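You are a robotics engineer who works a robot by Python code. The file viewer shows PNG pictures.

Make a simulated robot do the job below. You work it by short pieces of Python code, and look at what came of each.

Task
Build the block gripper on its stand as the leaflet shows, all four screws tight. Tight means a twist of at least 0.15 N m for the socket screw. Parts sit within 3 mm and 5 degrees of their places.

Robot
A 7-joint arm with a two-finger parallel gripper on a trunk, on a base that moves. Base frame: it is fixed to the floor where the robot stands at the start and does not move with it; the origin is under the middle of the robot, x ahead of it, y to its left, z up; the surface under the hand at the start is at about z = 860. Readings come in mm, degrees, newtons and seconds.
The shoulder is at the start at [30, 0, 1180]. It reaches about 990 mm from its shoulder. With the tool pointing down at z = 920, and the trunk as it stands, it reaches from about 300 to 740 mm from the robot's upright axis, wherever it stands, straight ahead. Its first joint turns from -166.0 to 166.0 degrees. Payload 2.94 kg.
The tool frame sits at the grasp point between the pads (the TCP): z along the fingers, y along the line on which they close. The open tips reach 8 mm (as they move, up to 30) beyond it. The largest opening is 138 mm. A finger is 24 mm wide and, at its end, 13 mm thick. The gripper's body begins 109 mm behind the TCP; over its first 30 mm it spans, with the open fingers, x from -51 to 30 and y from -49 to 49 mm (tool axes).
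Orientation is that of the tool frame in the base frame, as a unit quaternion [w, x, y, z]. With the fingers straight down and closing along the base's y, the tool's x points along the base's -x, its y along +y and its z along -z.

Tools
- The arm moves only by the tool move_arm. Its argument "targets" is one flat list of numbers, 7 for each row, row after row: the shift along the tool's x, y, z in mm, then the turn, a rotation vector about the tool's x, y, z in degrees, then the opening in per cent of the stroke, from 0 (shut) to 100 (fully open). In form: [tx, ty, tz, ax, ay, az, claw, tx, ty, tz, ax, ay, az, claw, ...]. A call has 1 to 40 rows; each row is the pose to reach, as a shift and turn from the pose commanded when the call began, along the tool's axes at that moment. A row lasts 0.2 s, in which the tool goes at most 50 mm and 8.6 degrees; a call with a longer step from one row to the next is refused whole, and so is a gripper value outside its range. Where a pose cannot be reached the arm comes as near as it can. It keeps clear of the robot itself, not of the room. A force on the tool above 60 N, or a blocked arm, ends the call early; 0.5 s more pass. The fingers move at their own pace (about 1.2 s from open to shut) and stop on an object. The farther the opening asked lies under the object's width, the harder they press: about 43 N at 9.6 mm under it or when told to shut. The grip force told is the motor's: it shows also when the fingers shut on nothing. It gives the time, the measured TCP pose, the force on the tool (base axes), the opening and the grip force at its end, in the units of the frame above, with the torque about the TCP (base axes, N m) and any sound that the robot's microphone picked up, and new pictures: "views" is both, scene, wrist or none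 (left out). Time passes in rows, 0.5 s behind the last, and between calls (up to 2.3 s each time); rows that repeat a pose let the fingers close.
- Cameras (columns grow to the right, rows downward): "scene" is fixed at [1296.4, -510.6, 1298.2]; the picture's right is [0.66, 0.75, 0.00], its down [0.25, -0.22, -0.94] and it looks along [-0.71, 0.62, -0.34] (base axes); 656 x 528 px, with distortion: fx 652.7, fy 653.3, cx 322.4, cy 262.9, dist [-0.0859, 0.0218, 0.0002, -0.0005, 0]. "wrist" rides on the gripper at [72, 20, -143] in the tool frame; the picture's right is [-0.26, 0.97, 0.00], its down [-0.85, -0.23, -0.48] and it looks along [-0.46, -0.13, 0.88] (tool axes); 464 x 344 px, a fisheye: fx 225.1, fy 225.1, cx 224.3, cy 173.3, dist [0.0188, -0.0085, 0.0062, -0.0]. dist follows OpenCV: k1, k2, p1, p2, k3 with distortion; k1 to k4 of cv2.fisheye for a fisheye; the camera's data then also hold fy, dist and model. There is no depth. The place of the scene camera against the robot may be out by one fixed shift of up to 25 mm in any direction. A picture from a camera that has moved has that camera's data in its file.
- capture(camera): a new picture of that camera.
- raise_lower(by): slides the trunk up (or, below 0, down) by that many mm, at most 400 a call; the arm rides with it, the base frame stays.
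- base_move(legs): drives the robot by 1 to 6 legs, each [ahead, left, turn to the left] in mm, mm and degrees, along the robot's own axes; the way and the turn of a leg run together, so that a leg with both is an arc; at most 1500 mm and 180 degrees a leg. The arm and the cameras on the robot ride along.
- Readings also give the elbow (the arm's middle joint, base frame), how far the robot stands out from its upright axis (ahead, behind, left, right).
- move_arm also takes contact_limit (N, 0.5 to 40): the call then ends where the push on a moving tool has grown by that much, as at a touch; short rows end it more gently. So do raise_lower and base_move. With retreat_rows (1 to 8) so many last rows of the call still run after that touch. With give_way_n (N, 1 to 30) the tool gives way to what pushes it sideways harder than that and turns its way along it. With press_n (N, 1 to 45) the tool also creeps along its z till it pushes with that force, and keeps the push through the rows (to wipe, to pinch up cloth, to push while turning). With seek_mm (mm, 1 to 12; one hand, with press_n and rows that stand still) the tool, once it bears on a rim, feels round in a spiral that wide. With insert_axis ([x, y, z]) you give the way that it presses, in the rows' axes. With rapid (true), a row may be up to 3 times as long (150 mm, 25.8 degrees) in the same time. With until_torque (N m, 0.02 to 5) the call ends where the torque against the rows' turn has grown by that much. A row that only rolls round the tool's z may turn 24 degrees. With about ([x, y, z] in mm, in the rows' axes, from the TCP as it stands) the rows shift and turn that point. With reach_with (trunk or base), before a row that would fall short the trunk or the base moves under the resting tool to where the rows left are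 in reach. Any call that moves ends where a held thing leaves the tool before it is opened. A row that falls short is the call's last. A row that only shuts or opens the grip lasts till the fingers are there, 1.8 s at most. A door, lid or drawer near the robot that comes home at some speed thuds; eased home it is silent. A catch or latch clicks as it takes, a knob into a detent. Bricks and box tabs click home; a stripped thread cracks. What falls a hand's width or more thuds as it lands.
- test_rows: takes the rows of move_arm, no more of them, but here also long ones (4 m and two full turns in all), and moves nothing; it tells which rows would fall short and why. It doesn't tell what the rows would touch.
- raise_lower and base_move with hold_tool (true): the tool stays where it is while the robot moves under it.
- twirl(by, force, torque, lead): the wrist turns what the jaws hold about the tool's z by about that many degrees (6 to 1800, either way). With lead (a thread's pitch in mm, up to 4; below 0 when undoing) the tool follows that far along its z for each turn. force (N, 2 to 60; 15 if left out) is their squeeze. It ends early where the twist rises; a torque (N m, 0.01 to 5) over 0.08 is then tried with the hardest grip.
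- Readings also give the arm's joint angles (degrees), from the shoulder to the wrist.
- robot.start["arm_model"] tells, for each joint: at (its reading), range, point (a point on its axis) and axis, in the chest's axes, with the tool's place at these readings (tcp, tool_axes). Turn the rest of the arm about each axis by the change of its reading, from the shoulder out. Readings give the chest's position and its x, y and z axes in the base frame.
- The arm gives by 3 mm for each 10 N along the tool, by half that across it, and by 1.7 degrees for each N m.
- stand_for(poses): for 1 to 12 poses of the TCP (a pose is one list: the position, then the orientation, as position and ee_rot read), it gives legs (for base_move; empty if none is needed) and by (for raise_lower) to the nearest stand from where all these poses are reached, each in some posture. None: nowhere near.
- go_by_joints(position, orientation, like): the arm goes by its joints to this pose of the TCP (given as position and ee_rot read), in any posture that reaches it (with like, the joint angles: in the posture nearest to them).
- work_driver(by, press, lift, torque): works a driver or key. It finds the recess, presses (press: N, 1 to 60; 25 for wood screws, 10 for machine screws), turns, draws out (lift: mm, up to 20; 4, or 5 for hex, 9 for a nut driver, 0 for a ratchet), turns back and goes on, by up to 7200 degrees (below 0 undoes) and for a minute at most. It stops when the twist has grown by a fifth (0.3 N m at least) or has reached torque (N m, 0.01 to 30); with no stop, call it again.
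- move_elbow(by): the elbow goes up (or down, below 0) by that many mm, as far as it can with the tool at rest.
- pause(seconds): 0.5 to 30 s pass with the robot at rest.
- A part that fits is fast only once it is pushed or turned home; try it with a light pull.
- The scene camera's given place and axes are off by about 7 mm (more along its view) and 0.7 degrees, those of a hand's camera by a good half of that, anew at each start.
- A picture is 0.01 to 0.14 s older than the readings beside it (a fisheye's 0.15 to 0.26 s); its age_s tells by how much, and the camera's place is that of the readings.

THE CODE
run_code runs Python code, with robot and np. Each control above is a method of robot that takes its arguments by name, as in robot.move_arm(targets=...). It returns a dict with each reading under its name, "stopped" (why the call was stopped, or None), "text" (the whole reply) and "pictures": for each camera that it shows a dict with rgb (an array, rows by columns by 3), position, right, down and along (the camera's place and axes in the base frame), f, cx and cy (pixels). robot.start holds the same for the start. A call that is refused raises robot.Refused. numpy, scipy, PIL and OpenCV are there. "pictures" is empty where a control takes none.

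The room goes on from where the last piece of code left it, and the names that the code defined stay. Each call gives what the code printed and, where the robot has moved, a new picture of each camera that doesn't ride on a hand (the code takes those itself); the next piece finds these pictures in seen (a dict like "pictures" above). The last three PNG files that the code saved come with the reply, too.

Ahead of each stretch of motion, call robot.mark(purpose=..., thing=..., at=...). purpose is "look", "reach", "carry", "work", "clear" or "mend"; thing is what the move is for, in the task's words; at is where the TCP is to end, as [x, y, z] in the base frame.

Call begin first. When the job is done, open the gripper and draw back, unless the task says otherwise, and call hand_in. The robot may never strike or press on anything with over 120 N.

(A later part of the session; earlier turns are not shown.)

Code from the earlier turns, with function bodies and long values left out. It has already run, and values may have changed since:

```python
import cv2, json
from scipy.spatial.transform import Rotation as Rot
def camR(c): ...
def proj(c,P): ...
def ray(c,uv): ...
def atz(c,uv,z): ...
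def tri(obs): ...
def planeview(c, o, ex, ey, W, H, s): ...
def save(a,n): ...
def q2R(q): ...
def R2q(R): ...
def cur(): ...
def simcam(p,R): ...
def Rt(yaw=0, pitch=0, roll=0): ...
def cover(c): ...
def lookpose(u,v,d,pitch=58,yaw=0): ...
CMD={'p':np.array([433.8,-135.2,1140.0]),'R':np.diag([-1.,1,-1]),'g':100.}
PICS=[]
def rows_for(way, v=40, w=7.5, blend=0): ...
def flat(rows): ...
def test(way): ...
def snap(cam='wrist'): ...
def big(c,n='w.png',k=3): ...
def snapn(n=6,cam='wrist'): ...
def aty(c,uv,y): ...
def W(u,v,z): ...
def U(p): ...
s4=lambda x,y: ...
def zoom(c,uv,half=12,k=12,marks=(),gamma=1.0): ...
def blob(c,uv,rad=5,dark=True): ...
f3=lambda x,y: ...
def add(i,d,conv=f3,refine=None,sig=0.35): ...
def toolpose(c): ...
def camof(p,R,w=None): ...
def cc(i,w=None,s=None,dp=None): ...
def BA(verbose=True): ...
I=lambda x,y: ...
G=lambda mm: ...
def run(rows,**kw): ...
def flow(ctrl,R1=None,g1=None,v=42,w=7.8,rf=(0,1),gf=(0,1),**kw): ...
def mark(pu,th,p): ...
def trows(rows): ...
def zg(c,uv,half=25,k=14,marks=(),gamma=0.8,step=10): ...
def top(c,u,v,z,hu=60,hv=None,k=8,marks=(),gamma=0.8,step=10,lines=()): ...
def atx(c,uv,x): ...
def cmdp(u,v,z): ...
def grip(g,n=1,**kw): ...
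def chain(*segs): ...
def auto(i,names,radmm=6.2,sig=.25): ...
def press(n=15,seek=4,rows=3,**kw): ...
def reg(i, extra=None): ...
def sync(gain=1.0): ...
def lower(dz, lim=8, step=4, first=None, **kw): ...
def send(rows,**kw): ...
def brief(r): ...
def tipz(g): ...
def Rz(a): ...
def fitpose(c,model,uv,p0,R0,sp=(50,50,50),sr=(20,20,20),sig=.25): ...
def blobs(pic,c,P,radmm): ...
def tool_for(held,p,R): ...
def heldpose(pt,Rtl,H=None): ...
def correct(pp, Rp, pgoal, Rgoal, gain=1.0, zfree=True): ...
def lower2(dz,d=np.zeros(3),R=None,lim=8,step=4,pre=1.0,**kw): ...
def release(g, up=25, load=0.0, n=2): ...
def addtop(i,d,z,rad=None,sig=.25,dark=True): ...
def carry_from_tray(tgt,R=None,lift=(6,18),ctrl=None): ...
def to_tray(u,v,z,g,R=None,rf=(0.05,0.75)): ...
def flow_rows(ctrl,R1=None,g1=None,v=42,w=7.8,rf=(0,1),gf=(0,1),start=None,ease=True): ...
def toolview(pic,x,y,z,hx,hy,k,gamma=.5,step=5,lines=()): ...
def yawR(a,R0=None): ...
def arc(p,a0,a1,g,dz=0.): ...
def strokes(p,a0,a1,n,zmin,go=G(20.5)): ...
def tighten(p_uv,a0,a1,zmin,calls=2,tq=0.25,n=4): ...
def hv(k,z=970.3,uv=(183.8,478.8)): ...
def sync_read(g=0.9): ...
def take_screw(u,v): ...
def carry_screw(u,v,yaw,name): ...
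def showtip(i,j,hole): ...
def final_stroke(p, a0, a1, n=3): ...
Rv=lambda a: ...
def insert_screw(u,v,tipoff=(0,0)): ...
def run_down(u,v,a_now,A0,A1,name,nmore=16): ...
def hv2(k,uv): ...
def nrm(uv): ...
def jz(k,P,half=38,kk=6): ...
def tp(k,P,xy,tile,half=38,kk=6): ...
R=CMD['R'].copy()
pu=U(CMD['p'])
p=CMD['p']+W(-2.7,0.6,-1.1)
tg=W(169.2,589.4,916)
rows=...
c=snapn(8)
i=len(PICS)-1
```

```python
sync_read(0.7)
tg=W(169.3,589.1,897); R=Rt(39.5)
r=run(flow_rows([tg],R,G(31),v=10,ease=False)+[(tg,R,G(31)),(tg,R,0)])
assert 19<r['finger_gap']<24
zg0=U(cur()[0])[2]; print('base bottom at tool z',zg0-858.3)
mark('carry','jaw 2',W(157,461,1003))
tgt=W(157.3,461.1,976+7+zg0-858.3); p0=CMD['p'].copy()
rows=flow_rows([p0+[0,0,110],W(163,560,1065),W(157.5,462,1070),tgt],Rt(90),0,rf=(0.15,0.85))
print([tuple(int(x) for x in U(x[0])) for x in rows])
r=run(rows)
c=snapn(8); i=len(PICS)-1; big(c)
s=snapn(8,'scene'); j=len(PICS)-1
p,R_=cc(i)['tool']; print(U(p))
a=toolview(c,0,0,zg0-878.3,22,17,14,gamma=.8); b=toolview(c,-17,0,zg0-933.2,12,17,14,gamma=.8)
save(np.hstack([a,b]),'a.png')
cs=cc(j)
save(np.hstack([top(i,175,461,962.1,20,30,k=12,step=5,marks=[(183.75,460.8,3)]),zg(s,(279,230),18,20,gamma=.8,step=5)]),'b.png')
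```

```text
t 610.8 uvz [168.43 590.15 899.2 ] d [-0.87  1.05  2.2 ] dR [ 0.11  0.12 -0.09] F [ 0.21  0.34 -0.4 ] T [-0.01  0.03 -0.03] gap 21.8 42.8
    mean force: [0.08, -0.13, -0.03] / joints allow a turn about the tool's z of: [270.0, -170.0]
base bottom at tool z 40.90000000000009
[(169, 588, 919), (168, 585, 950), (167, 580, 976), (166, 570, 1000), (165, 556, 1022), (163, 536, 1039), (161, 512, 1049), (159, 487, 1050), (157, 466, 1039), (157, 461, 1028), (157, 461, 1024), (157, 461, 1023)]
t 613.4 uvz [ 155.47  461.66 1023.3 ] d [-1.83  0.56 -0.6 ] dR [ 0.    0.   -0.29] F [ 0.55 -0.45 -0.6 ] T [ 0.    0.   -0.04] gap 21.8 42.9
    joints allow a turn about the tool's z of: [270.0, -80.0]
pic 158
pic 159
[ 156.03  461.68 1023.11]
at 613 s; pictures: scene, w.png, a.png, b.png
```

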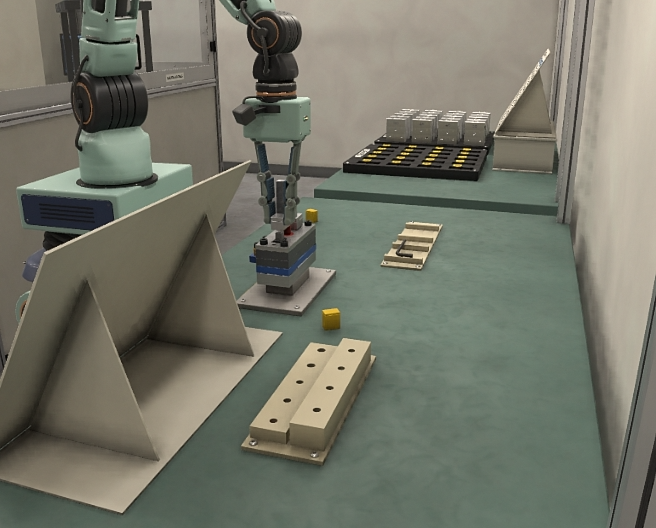

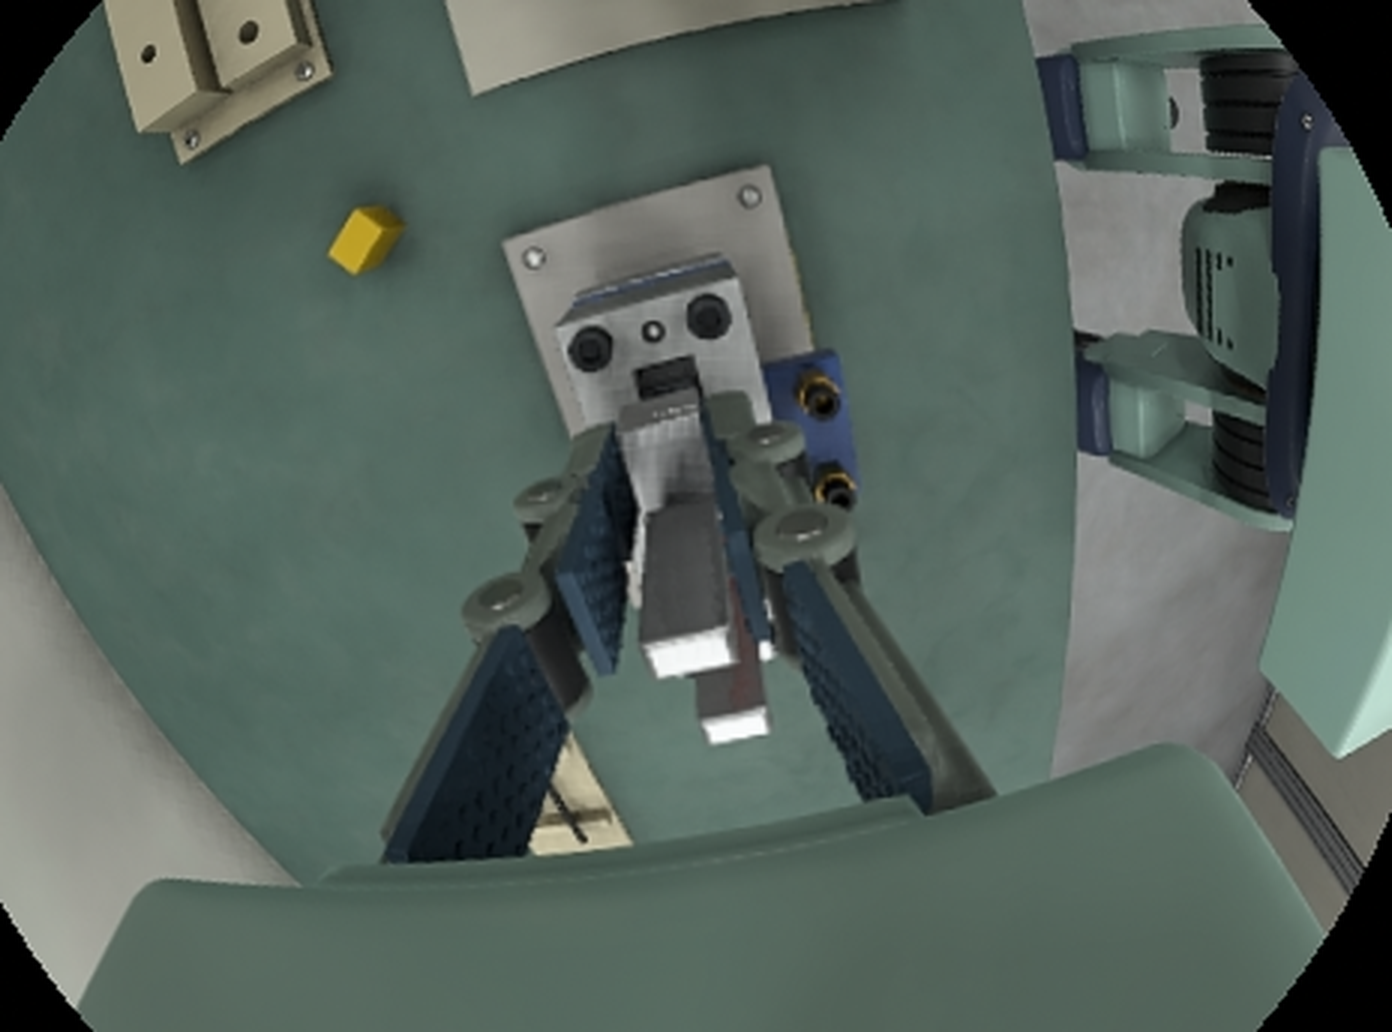

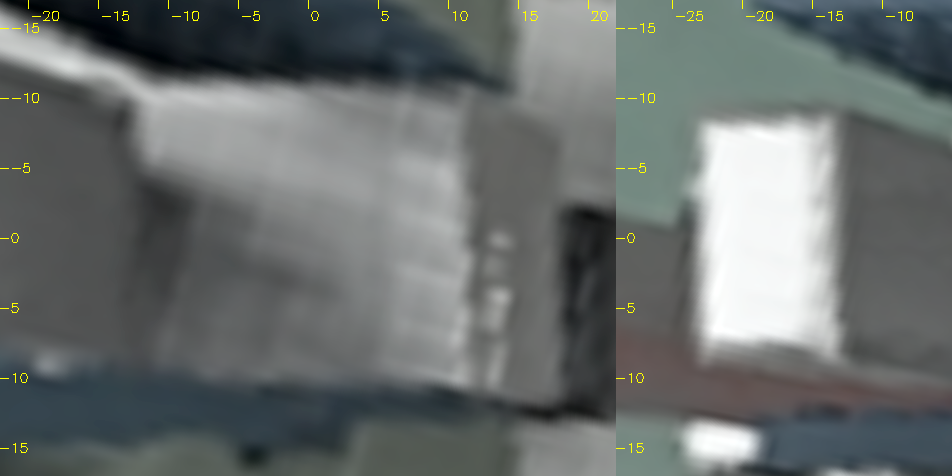

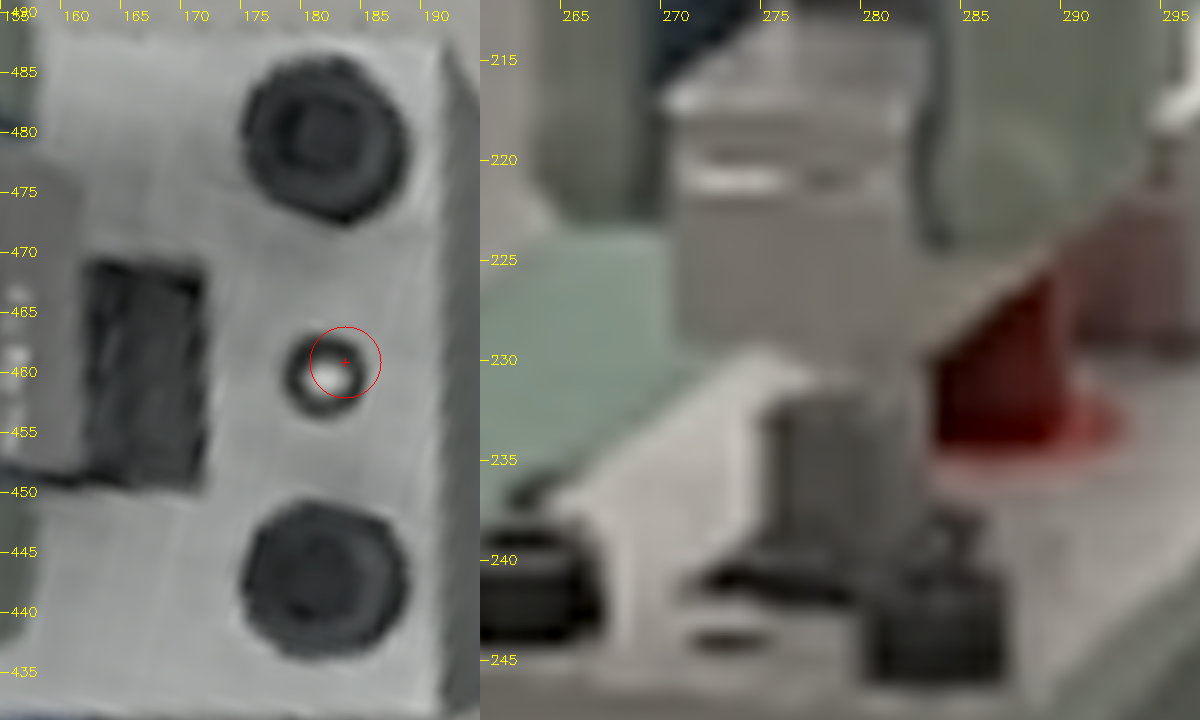

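```python
mark('work','jaw 2',W(156,460.5,1005))
p=CMD['p']+W(-0.3,-1.5,0); R=CMD['R'].copy()
r=send([(p,R,0)]*12,press_n=14)
```

```text
t 615.9 uvz [ 154.48  460.04 1005.3 ] d [-2.52  0.44  0.  ] dR [ 0.04  0.16 -0.29] F [ 0.66 -1.8  13.9 ] T [-0.14  0.08  0.  ] gap 21.8 42.9
    mean force: [-0.69, -0.18, 8.7] / joints allow a turn about the tool's z of: [280.0, -130.0] / heard: snap
at 616 s; pictures: scene
```

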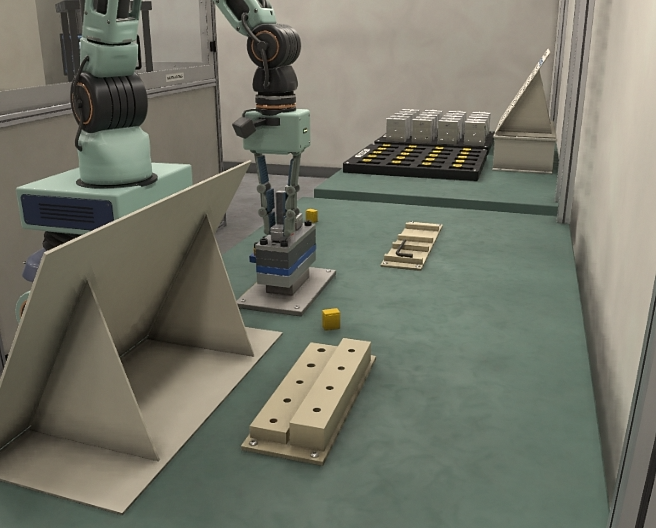

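```python
CMD['p']=CMD['p']-[0,0,4.6]; p0=CMD['p']+[0,0,4.6]
r=send([(p0+[0,0,dz],R,0) for dz in (-1.5,1.3,1.3,1.3)])
p=p0+W(6.2,0.1,0)
r=send([(p0+(p-p0)*f,R,0) for f in (0.15,0.5,0.85,1,1)])
c=snapn(8); i=len(PICS)-1
save(np.hstack([top(i,175,461,962.1,20,30,k=12,step=5,marks=[(183.75,460.8,3)]),top(i,165,461,984.4,20,30,k=12,step=5)]),'b.png'); big(c)
```

```text
t 616.8 uvz [ 154.52  459.9  1005.6 ] d [-2.48  0.3  -1.  ] dR [ 0.1   0.06 -0.29] F [ 0.02  0.81 -2.8 ] T [ 0.03 -0.03  0.01] gap 21.8 42.8
    mean force: [-0.25, 0.09, -2.25] / joints allow a turn about the tool's z of: [280.0, -130.0]
t 617.9 uvz [ 161.4   460.64 1004.4 ] d [-1.8   0.94 -0.9 ] dR [ 0.2   0.11 -0.19] F [-2.52  1.06  1.  ] T [0.01 0.11 0.01] gap 21.8 42.5
    joints allow a turn about the tool's z of: [280.0, -130.0]
pic 160
at 618 s; pictures: scene, b.png, w.png
```

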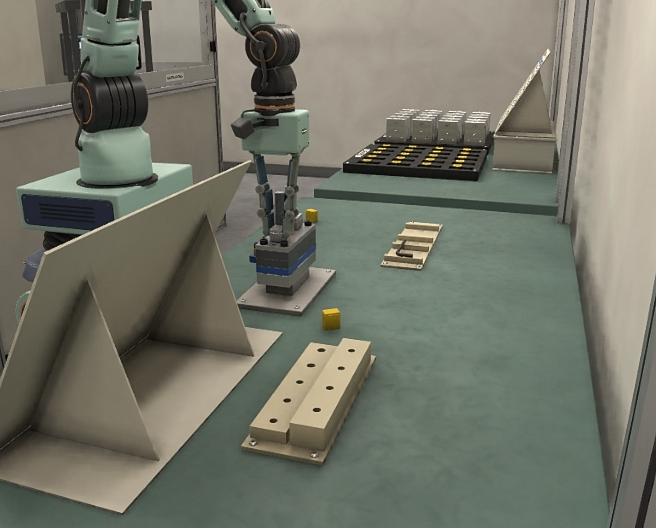

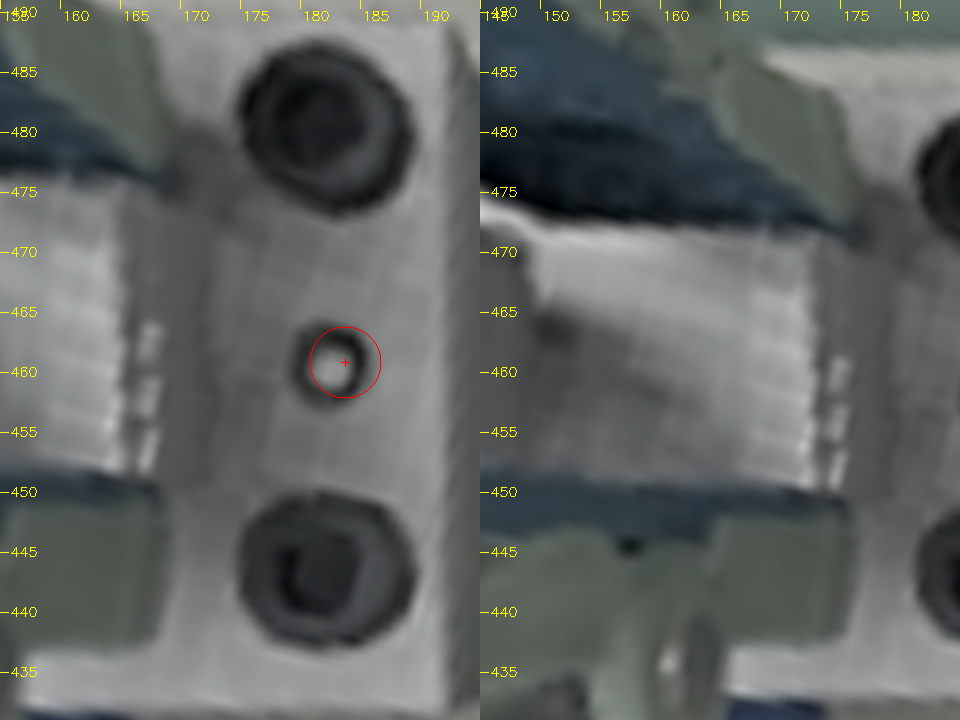

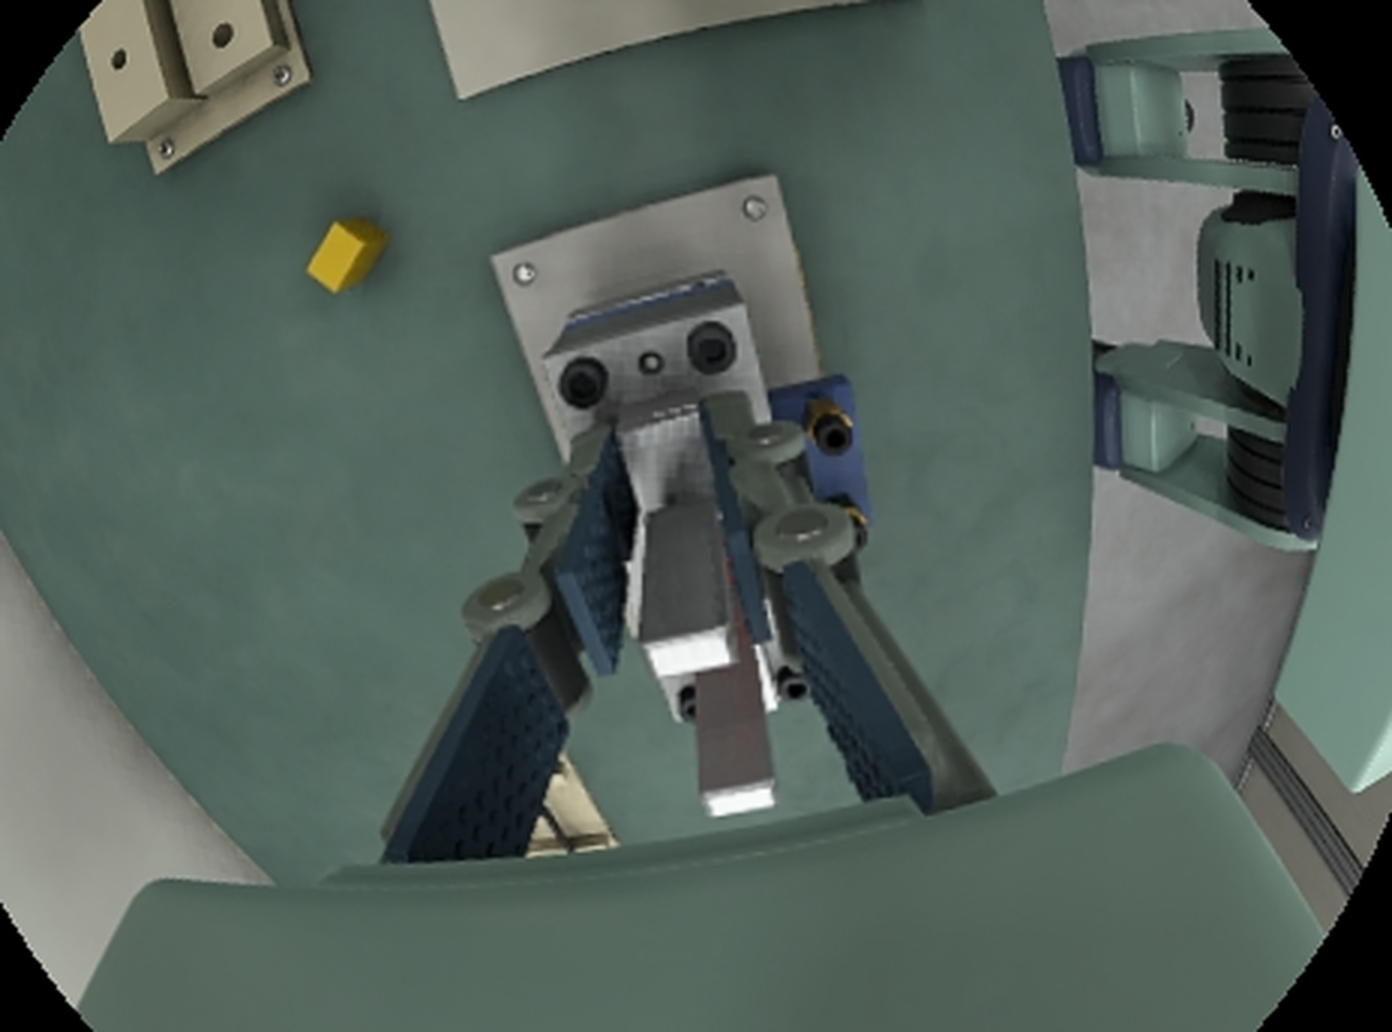

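```python
ids=(157,150,160,91,148,130)
Pp=W(245,577,875)
save(np.vstack([np.hstack([jz(k,Pp,25,9) for k in ids[:3]]),np.hstack([jz(k,Pp,25,9) for k in ids[3:]])]),'a.png')
Pq=W(-330,355,875)
vis=[]
for k,c in enumerate(PICS):
    if c['model']=='fisheye':
        uv=proj(cc(k),Pq); d=Pq-c['position']
        if 10<uv[0]<454 and 10<uv[1]<260 and np.hypot(uv[0]-224,uv[1]-173)<235 and d@c['along']>0: vis.append((k,int(np.linalg.norm(d)),uv.round().tolist()))
print(vis)
s=snapn(10,'scene')
save(np.hstack([zg(PICS[5],(331,319),16,18,step=5),zg(PICS[5],(312,215),16,18,step=5)]),'s.png')
```

```text
[(22, 267, [348.0, 190.0]), (23, 245, [369.0, 204.0]), (74, 367, [442.0, 148.0])]
pic 161
at 618 s; pictures: a.png, s.png
```

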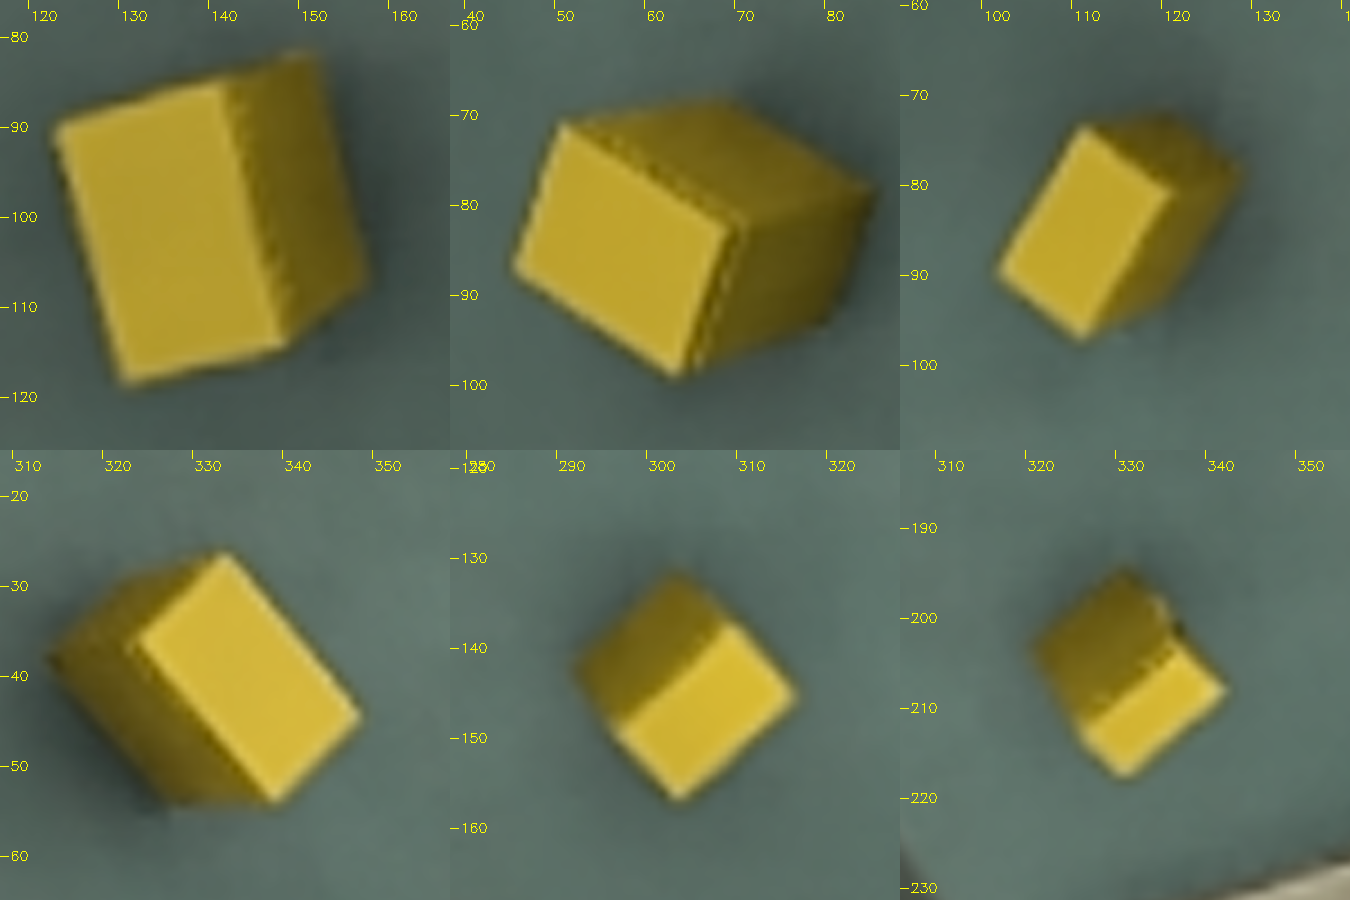

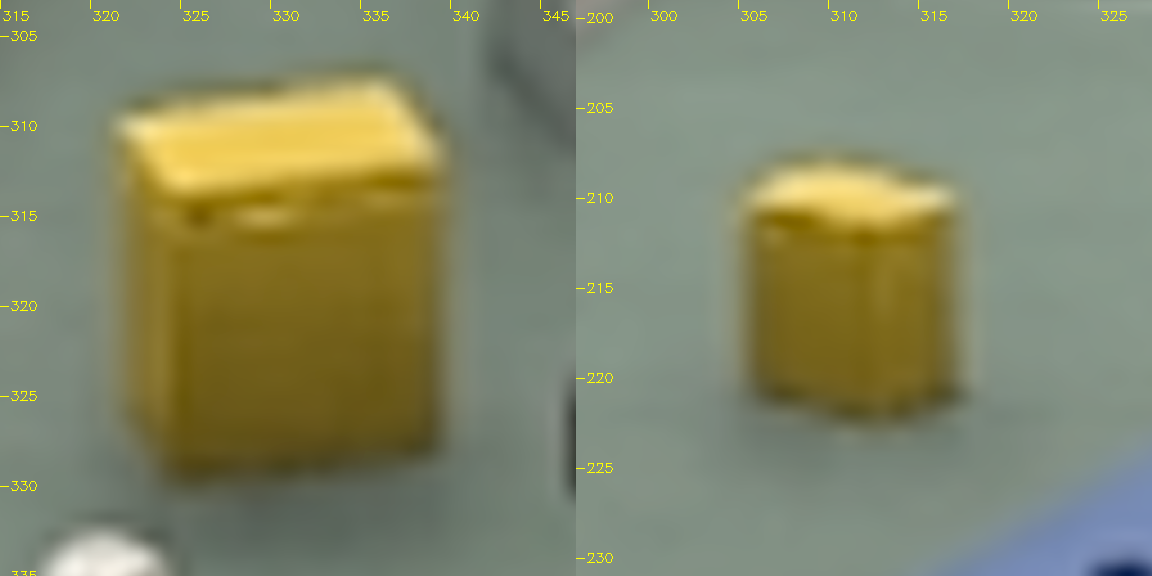

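```python
def padfit(k,u,v,z,hu=28):
    im=top(k,u,v,z,hu,hu,k=8,gamma=1.0,step=100).astype(float)
    y=im[...,0]+im[...,1]-2*im[...,2]; b=im[...,0]+im[...,1]
    m0=y>60
    if m0.sum()<100: return None
    hi=np.percentile(b[m0],92); m=(m0&(b>0.80*hi)).astype(np.uint8)
    m=cv2.morphologyEx(m,cv2.MORPH_OPEN,np.ones((9,9),np.uint8))
    cn=max(cv2.findContours(m,cv2.RETR_EXTERNAL,cv2.CHAIN_APPROX_NONE)[0],key=cv2.contourArea)
    (cx,cy),(w,h),a=cv2.minAreaRect(cn)
    if w<h: w,h,a=h,w,a+90
    return np.round([u-hu+cx/8,v+hu-cy/8,w/8,h/8,(-a)%180],1)
for z in (884,886,888):
    print(z,[ (k,padfit(k,245,577,z).tolist()) for k in ids[:5]])
for k in (22,23,74,75,7,113):
    try: print(k,padfit(k,-330,355,886.3,40))
    except Exception as e: print(k,'-')
print(U(atz(cc(5),np.array([311.2,209.8]),886.3)),U(atz(cc(5),np.array([330.4,310.5]),886.3)))
save(np.hstack([top(k,-330,355,886.3,40,40,k=6) for k in (22,23,74)]),'a.png')
```

```text
884 [(157, [247.0, 576.8, 24.2, 16.6, 123.7]), (150, [245.9, 577.4, 24.3, 16.5, 123.8]), (160, [245.9, 579.1, 24.4, 16.7, 123.5]), (91, [246.4, 577.7, 24.2, 16.2, 124.2]), (148, [248.0, 578.7, 24.2, 17.1, 123.7])]
886 [(157, [246.4, 576.2, 23.9, 16.4, 123.7]), (150, [244.3, 578.0, 24.0, 16.3, 123.7]), (160, [245.8, 578.0, 24.3, 16.6, 123.1]), (91, [247.4, 577.7, 23.9, 16.0, 124.1]), (148, [247.0, 578.1, 24.0, 17.0, 123.7])]
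888 [(157, [245.7, 575.5, 23.7, 16.2, 123.7]), (150, [242.6, 578.6, 23.6, 16.1, 123.7]), (160, [245.6, 577.0, 24.1, 16.4, 123.3]), (91, [248.5, 577.7, 23.7, 15.9, 124.3]), (148, [246.1, 577.5, 23.8, 16.8, 123.9])]
22 None
23 [-302.8  364.5   24.2   16.3   68.1]
74 [-302.9  364.9   24.5   16.2   67.3]
75 [-302.7  376.2   15.2    7.7   17.8]
7 [-301.8  365.    23.2   17.9   69. ]
113 [-300.6  368.9   16.9   13.6  159.6]
[-300.63  365.33  886.3 ] [248.38 578.13 886.3 ]
at 618 s; pictures: a.png
```

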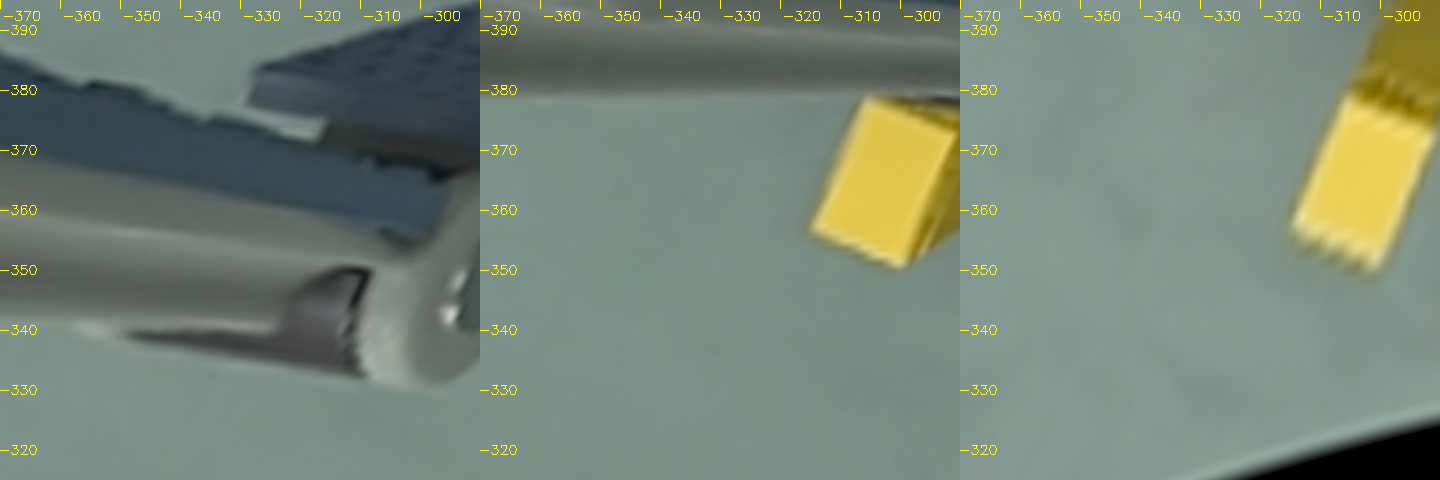

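```python
mark('clear','jaw 2',CMD['p']+[0,0,30])
CMD['p']=CMD['p']+W(0,0,0)
r=run(release(G(35),24,0))
sync_read(0.7)
tg=W(246.3,577.7,925)
mark('reach','yellow pad 1',W(246.3,577.7,895.5))
rows=flow_rows([CMD['p']+W(28,0,35),W(180,590,1075),W(246.3,580,1000),tg],Rt(123.8),G(36),rf=(0.3,0.85))
print([tuple(int(x) for x in U(x[0]))+(int(np.degrees(Rot.from_matrix(x[1]@Rt(0).T).as_rotvec())[2]),) for x in rows])
print([tuple(int(x) for x in U(x[0]+x[1]@[72,20,-143])) for x in rows])
trows(rows)
```

```text
t 619.2 uvz [ 163.08  459.74 1028.4 ] d [-0.12  0.04 -0.9 ] dR [ 0.2   0.11 -0.19] F [-0.09  0.05  0.1 ] T [-0.03  0.02  0.03] gap 35.4 0.1
    joints allow a turn about the tool's z of: [270.0, -80.0]
[(173, 469, 1043, 89), (185, 503, 1052, 89), (196, 533, 1047, 94), (207, 554, 1034, 101), (220, 569, 1013, 108), (231, 576, 989, 116), (240, 578, 963, 123), (245, 578, 940, 123), (246, 577, 929, 123), (246, 577, 925, 123), (246, 577, 925, 123)]
[(245, 449, 1186), (257, 483, 1195), (269, 519, 1190), (282, 549, 1177), (294, 573, 1156), (305, 589, 1132), (311, 601, 1106), (316, 601, 1083), (317, 601, 1072), (317, 601, 1068), (317, 601, 1068)]
every row is in reach
at 619 s; pictures: scene
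```

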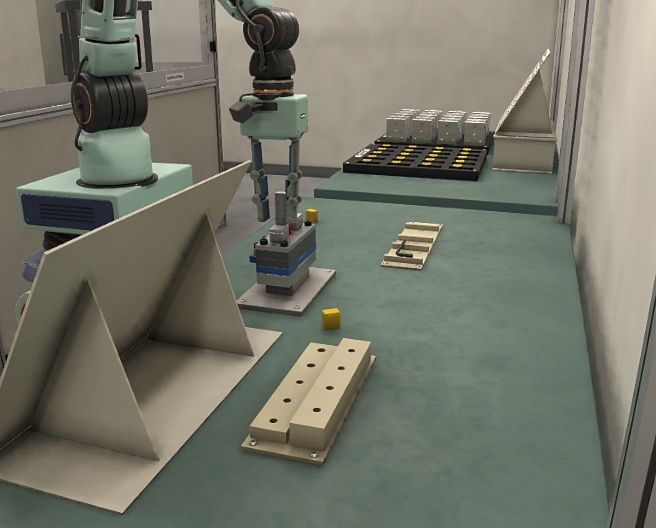

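```python
r=run(rows)
c=snapn(8); i=len(PICS)-1; big(c)
print(padfit(i,246,578,885), U(cc(i)['tool'][0]))
```

```text
t 621.7 uvz [244.66 577.4  923.4 ] d [-1.64 -0.3  -1.6 ] dR [-0.17  0.16 -0.2 ] F [ 0.12  0.39 -0.3 ] T [0.01 0.01 0.  ] gap 35.4 0.1
    joints allow a turn about the tool's z of: [360.0, -80.0]
pic 162
[245.6 577.7  23.9  16.1 123.7] [245.02 578.25 923.93]
at 622 s; pictures: scene, w.png
```

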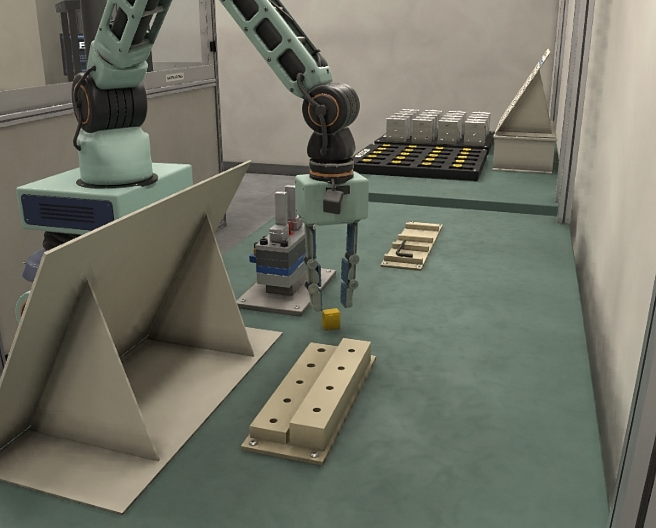

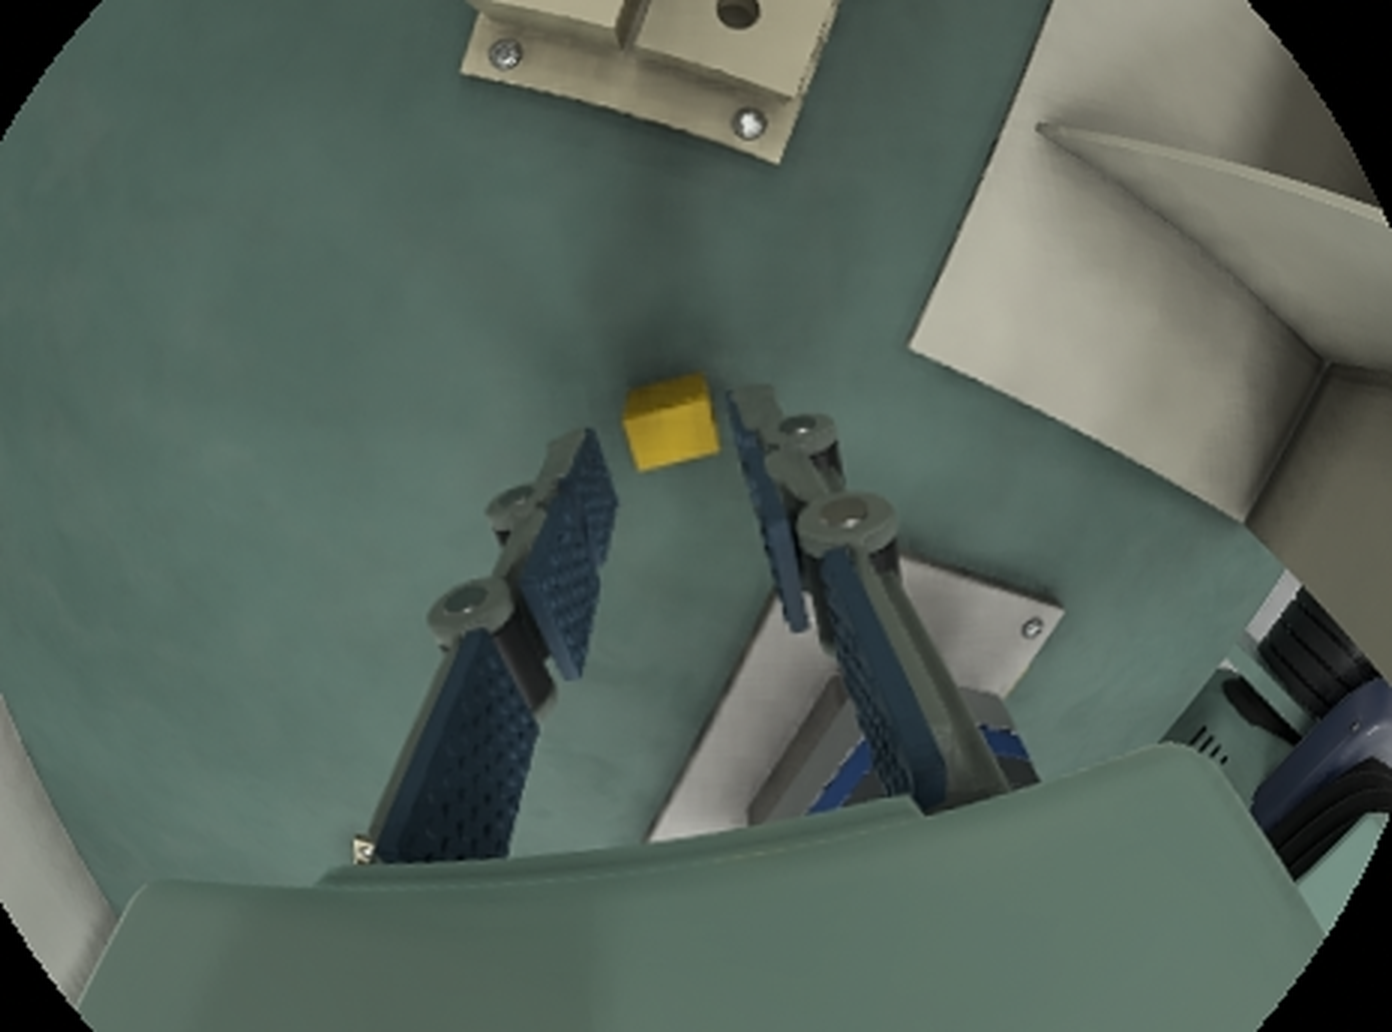

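```python
sync_read(0.7)
tg=W(245.7,577.5,895.3); R=Rt(123.7)
r=run(flow_rows([tg],R,G(34),v=14,ease=False)+[(tg,R,G(34)),(tg,R,0)])
assert 22<r['finger_gap']<27
zg0=U(cur()[0])[2]; print('pad bottom at tool z',zg0-858.3)
mark('carry','yellow pad 1',W(145,460.6,1053))
tgt=W(145,460.6,1039.5+16+zg0-858.3); p0=CMD['p'].copy()
rows=flow_rows([p0+[0,0,110],W(185,565,1125),W(146,464,1135),tgt],Rt(90),0,rf=(0.2,0.85))
print([tuple(int(x) for x in U(x[0])) for x in rows])
print([tuple(int(x) for x in U(x[0]+x[1]@[72,20,-143])) for x in rows])
r=run(rows)
c=snapn(8); i=len(PICS)-1; big(c)
s=snapn(8,'scene'); j=len(PICS)-1
p,R_=cc(i)['tool']; print(U(p))
a=toolview(c,0,0,zg0-885,20,20,16,gamma=.8); b=top(i,145,461,1039.5,20,20,k=16,step=5,marks=[tuple(U(p)[:2])])
save(np.hstack([a,b]),'a.png')
save(np.hstack([top(i,172,461,962.1,25,30,k=12,step=5,marks=[(183.75,460.8,3)]),zg(s,(282,183),18,20,gamma=.8,step=5)]),'b.png')
```

```text
t 623.4 uvz [248.41 576.64 895.7 ] d [ 2.71 -0.86  0.4 ] dR [-0.25  0.24 -0.1 ] F [ 0.41  0.1  -0.8 ] T [ 0.02  0.01 -0.01] gap 24.4 42.5
    mean force: [0.1, 0.21, -0.02] / joints allow a turn about the tool's z of: [360.0, -80.0]
pad bottom at tool z 37.40000000000009
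[(244, 577, 917), (239, 575, 958), (229, 569, 998), (215, 560, 1035), (198, 544, 1069), (179, 521, 1097), (158, 489, 1112), (148, 468, 1107), (145, 461, 1097), (145, 460, 1093), (145, 460, 1092)]
[(315, 600, 1060), (310, 598, 1101), (302, 584, 1141), (290, 565, 1178), (273, 541, 1212), (253, 509, 1240), (230, 469, 1255), (220, 448, 1250), (217, 441, 1240), (217, 440, 1236), (217, 440, 1235)]
t 625.8 uvz [ 143.76  461.63 1095.2 ] d [-1.24  1.03  2.3 ] dR [-0.1  -0.06 -0.14] F [-0.88 -0.29 -1.  ] T [ 0.01 -0.01  0.01] gap 24.4 42.5
    joints allow a turn about the tool's z of: [260.0, -70.0]
pic 163
pic 164
[ 144.27  462.57 1094.52]
at 626 s; pictures: scene, w.png, a.png, b.png
```

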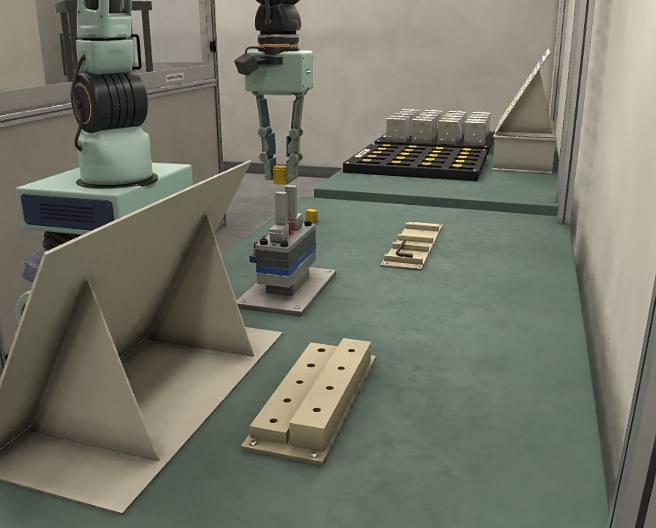

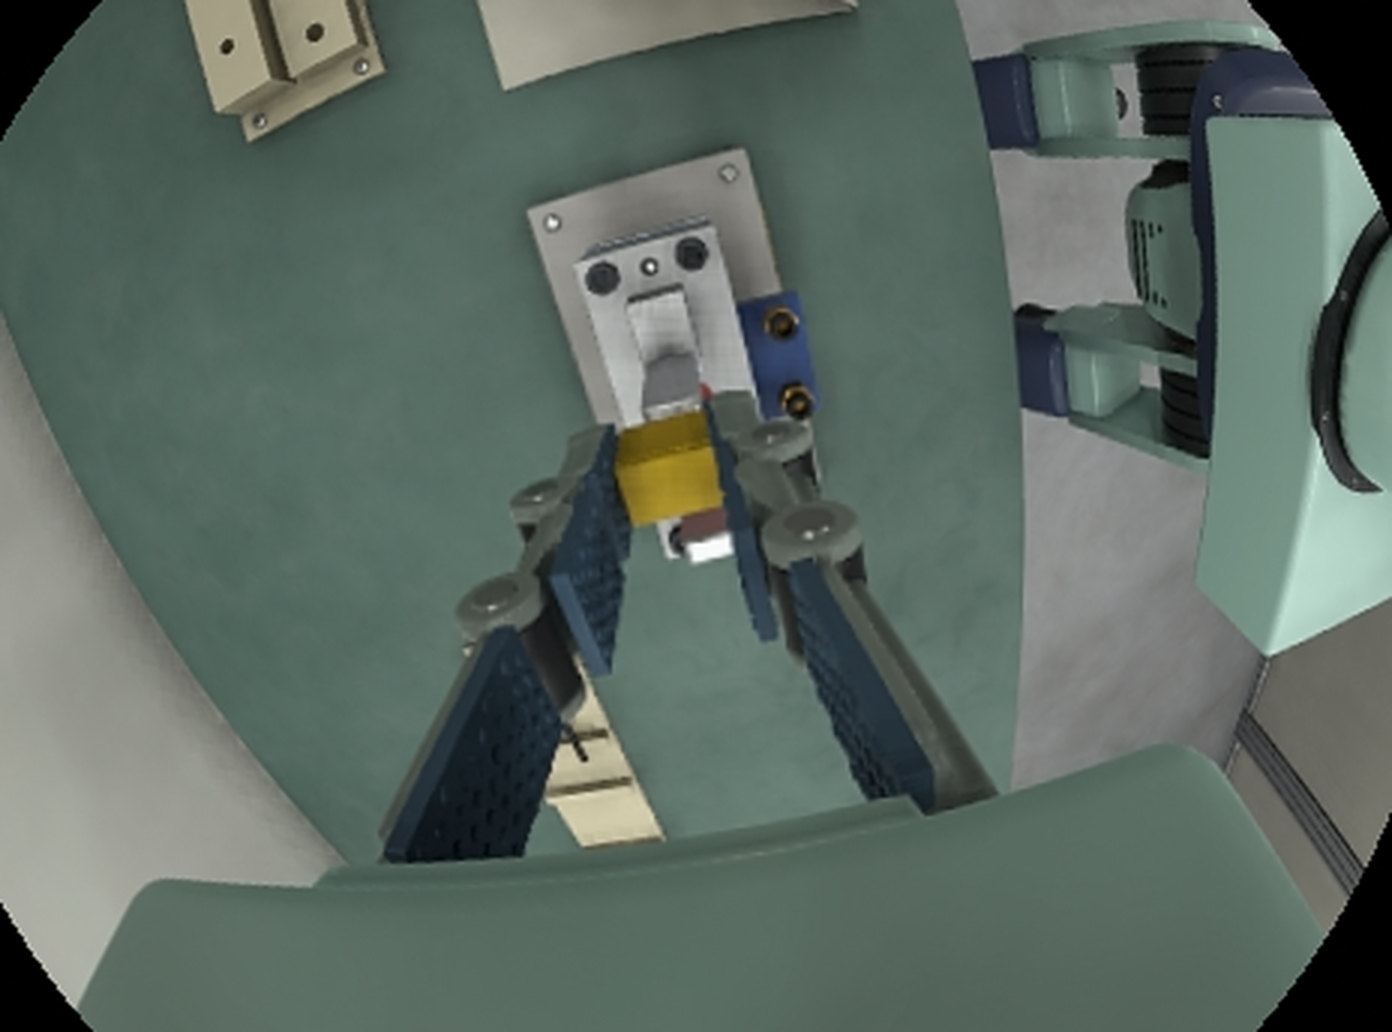

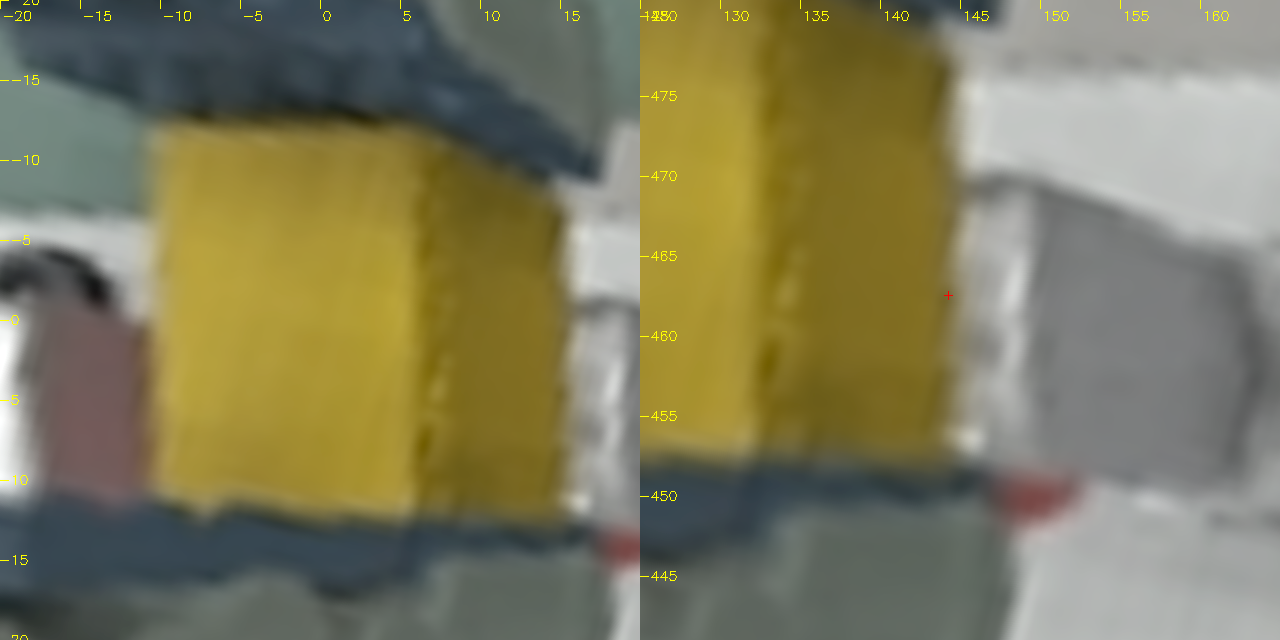

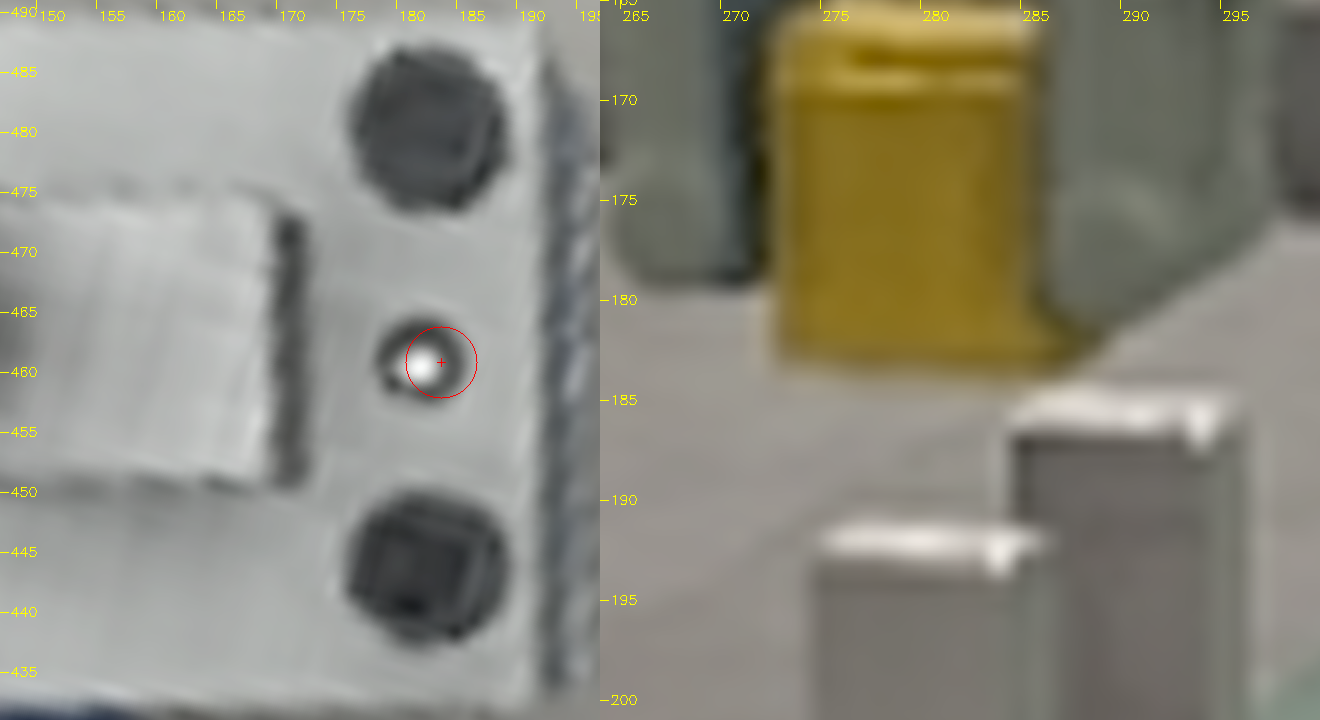

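```python
p=CMD['p']+W(2.8,-0.9,-14.5); R=CMD['R'].copy()
r=run(flow_rows([p],R,0,v=8)+[(p,R,0)])
c=snapn(8); i=len(PICS)-1
s=snapn(8,'scene'); j=len(PICS)-1
p,R_=cc(i)['tool']; print(U(p))
pc=U(p+R_@[-2.2,0,37.4]); print('pad bottom centre',pc)
a=top(i,150,461,1039.5,20,20,k=16,step=5,marks=[tuple(pc[:2])])
save(np.hstack([a,zg(s,(282,188),16,20,gamma=.8,step=5)]),'a.png')
```

```text
t 627.1 uvz [ 146.82  461.29 1080.1 ] d [-0.98  1.59  1.7 ] dR [-0.04 -0.16 -0.14] F [-0.94 -0.01  0.6 ] T [0.01 0.01 0.02] gap 24.4 42.1
    joints allow a turn about the tool's z of: [270.0, -70.0]
pic 165
pic 166
[ 148.    461.37 1079.62]
pad bottom centre [ 145.87  461.33 1042.22]
at 627 s; pictures: scene, a.png
```

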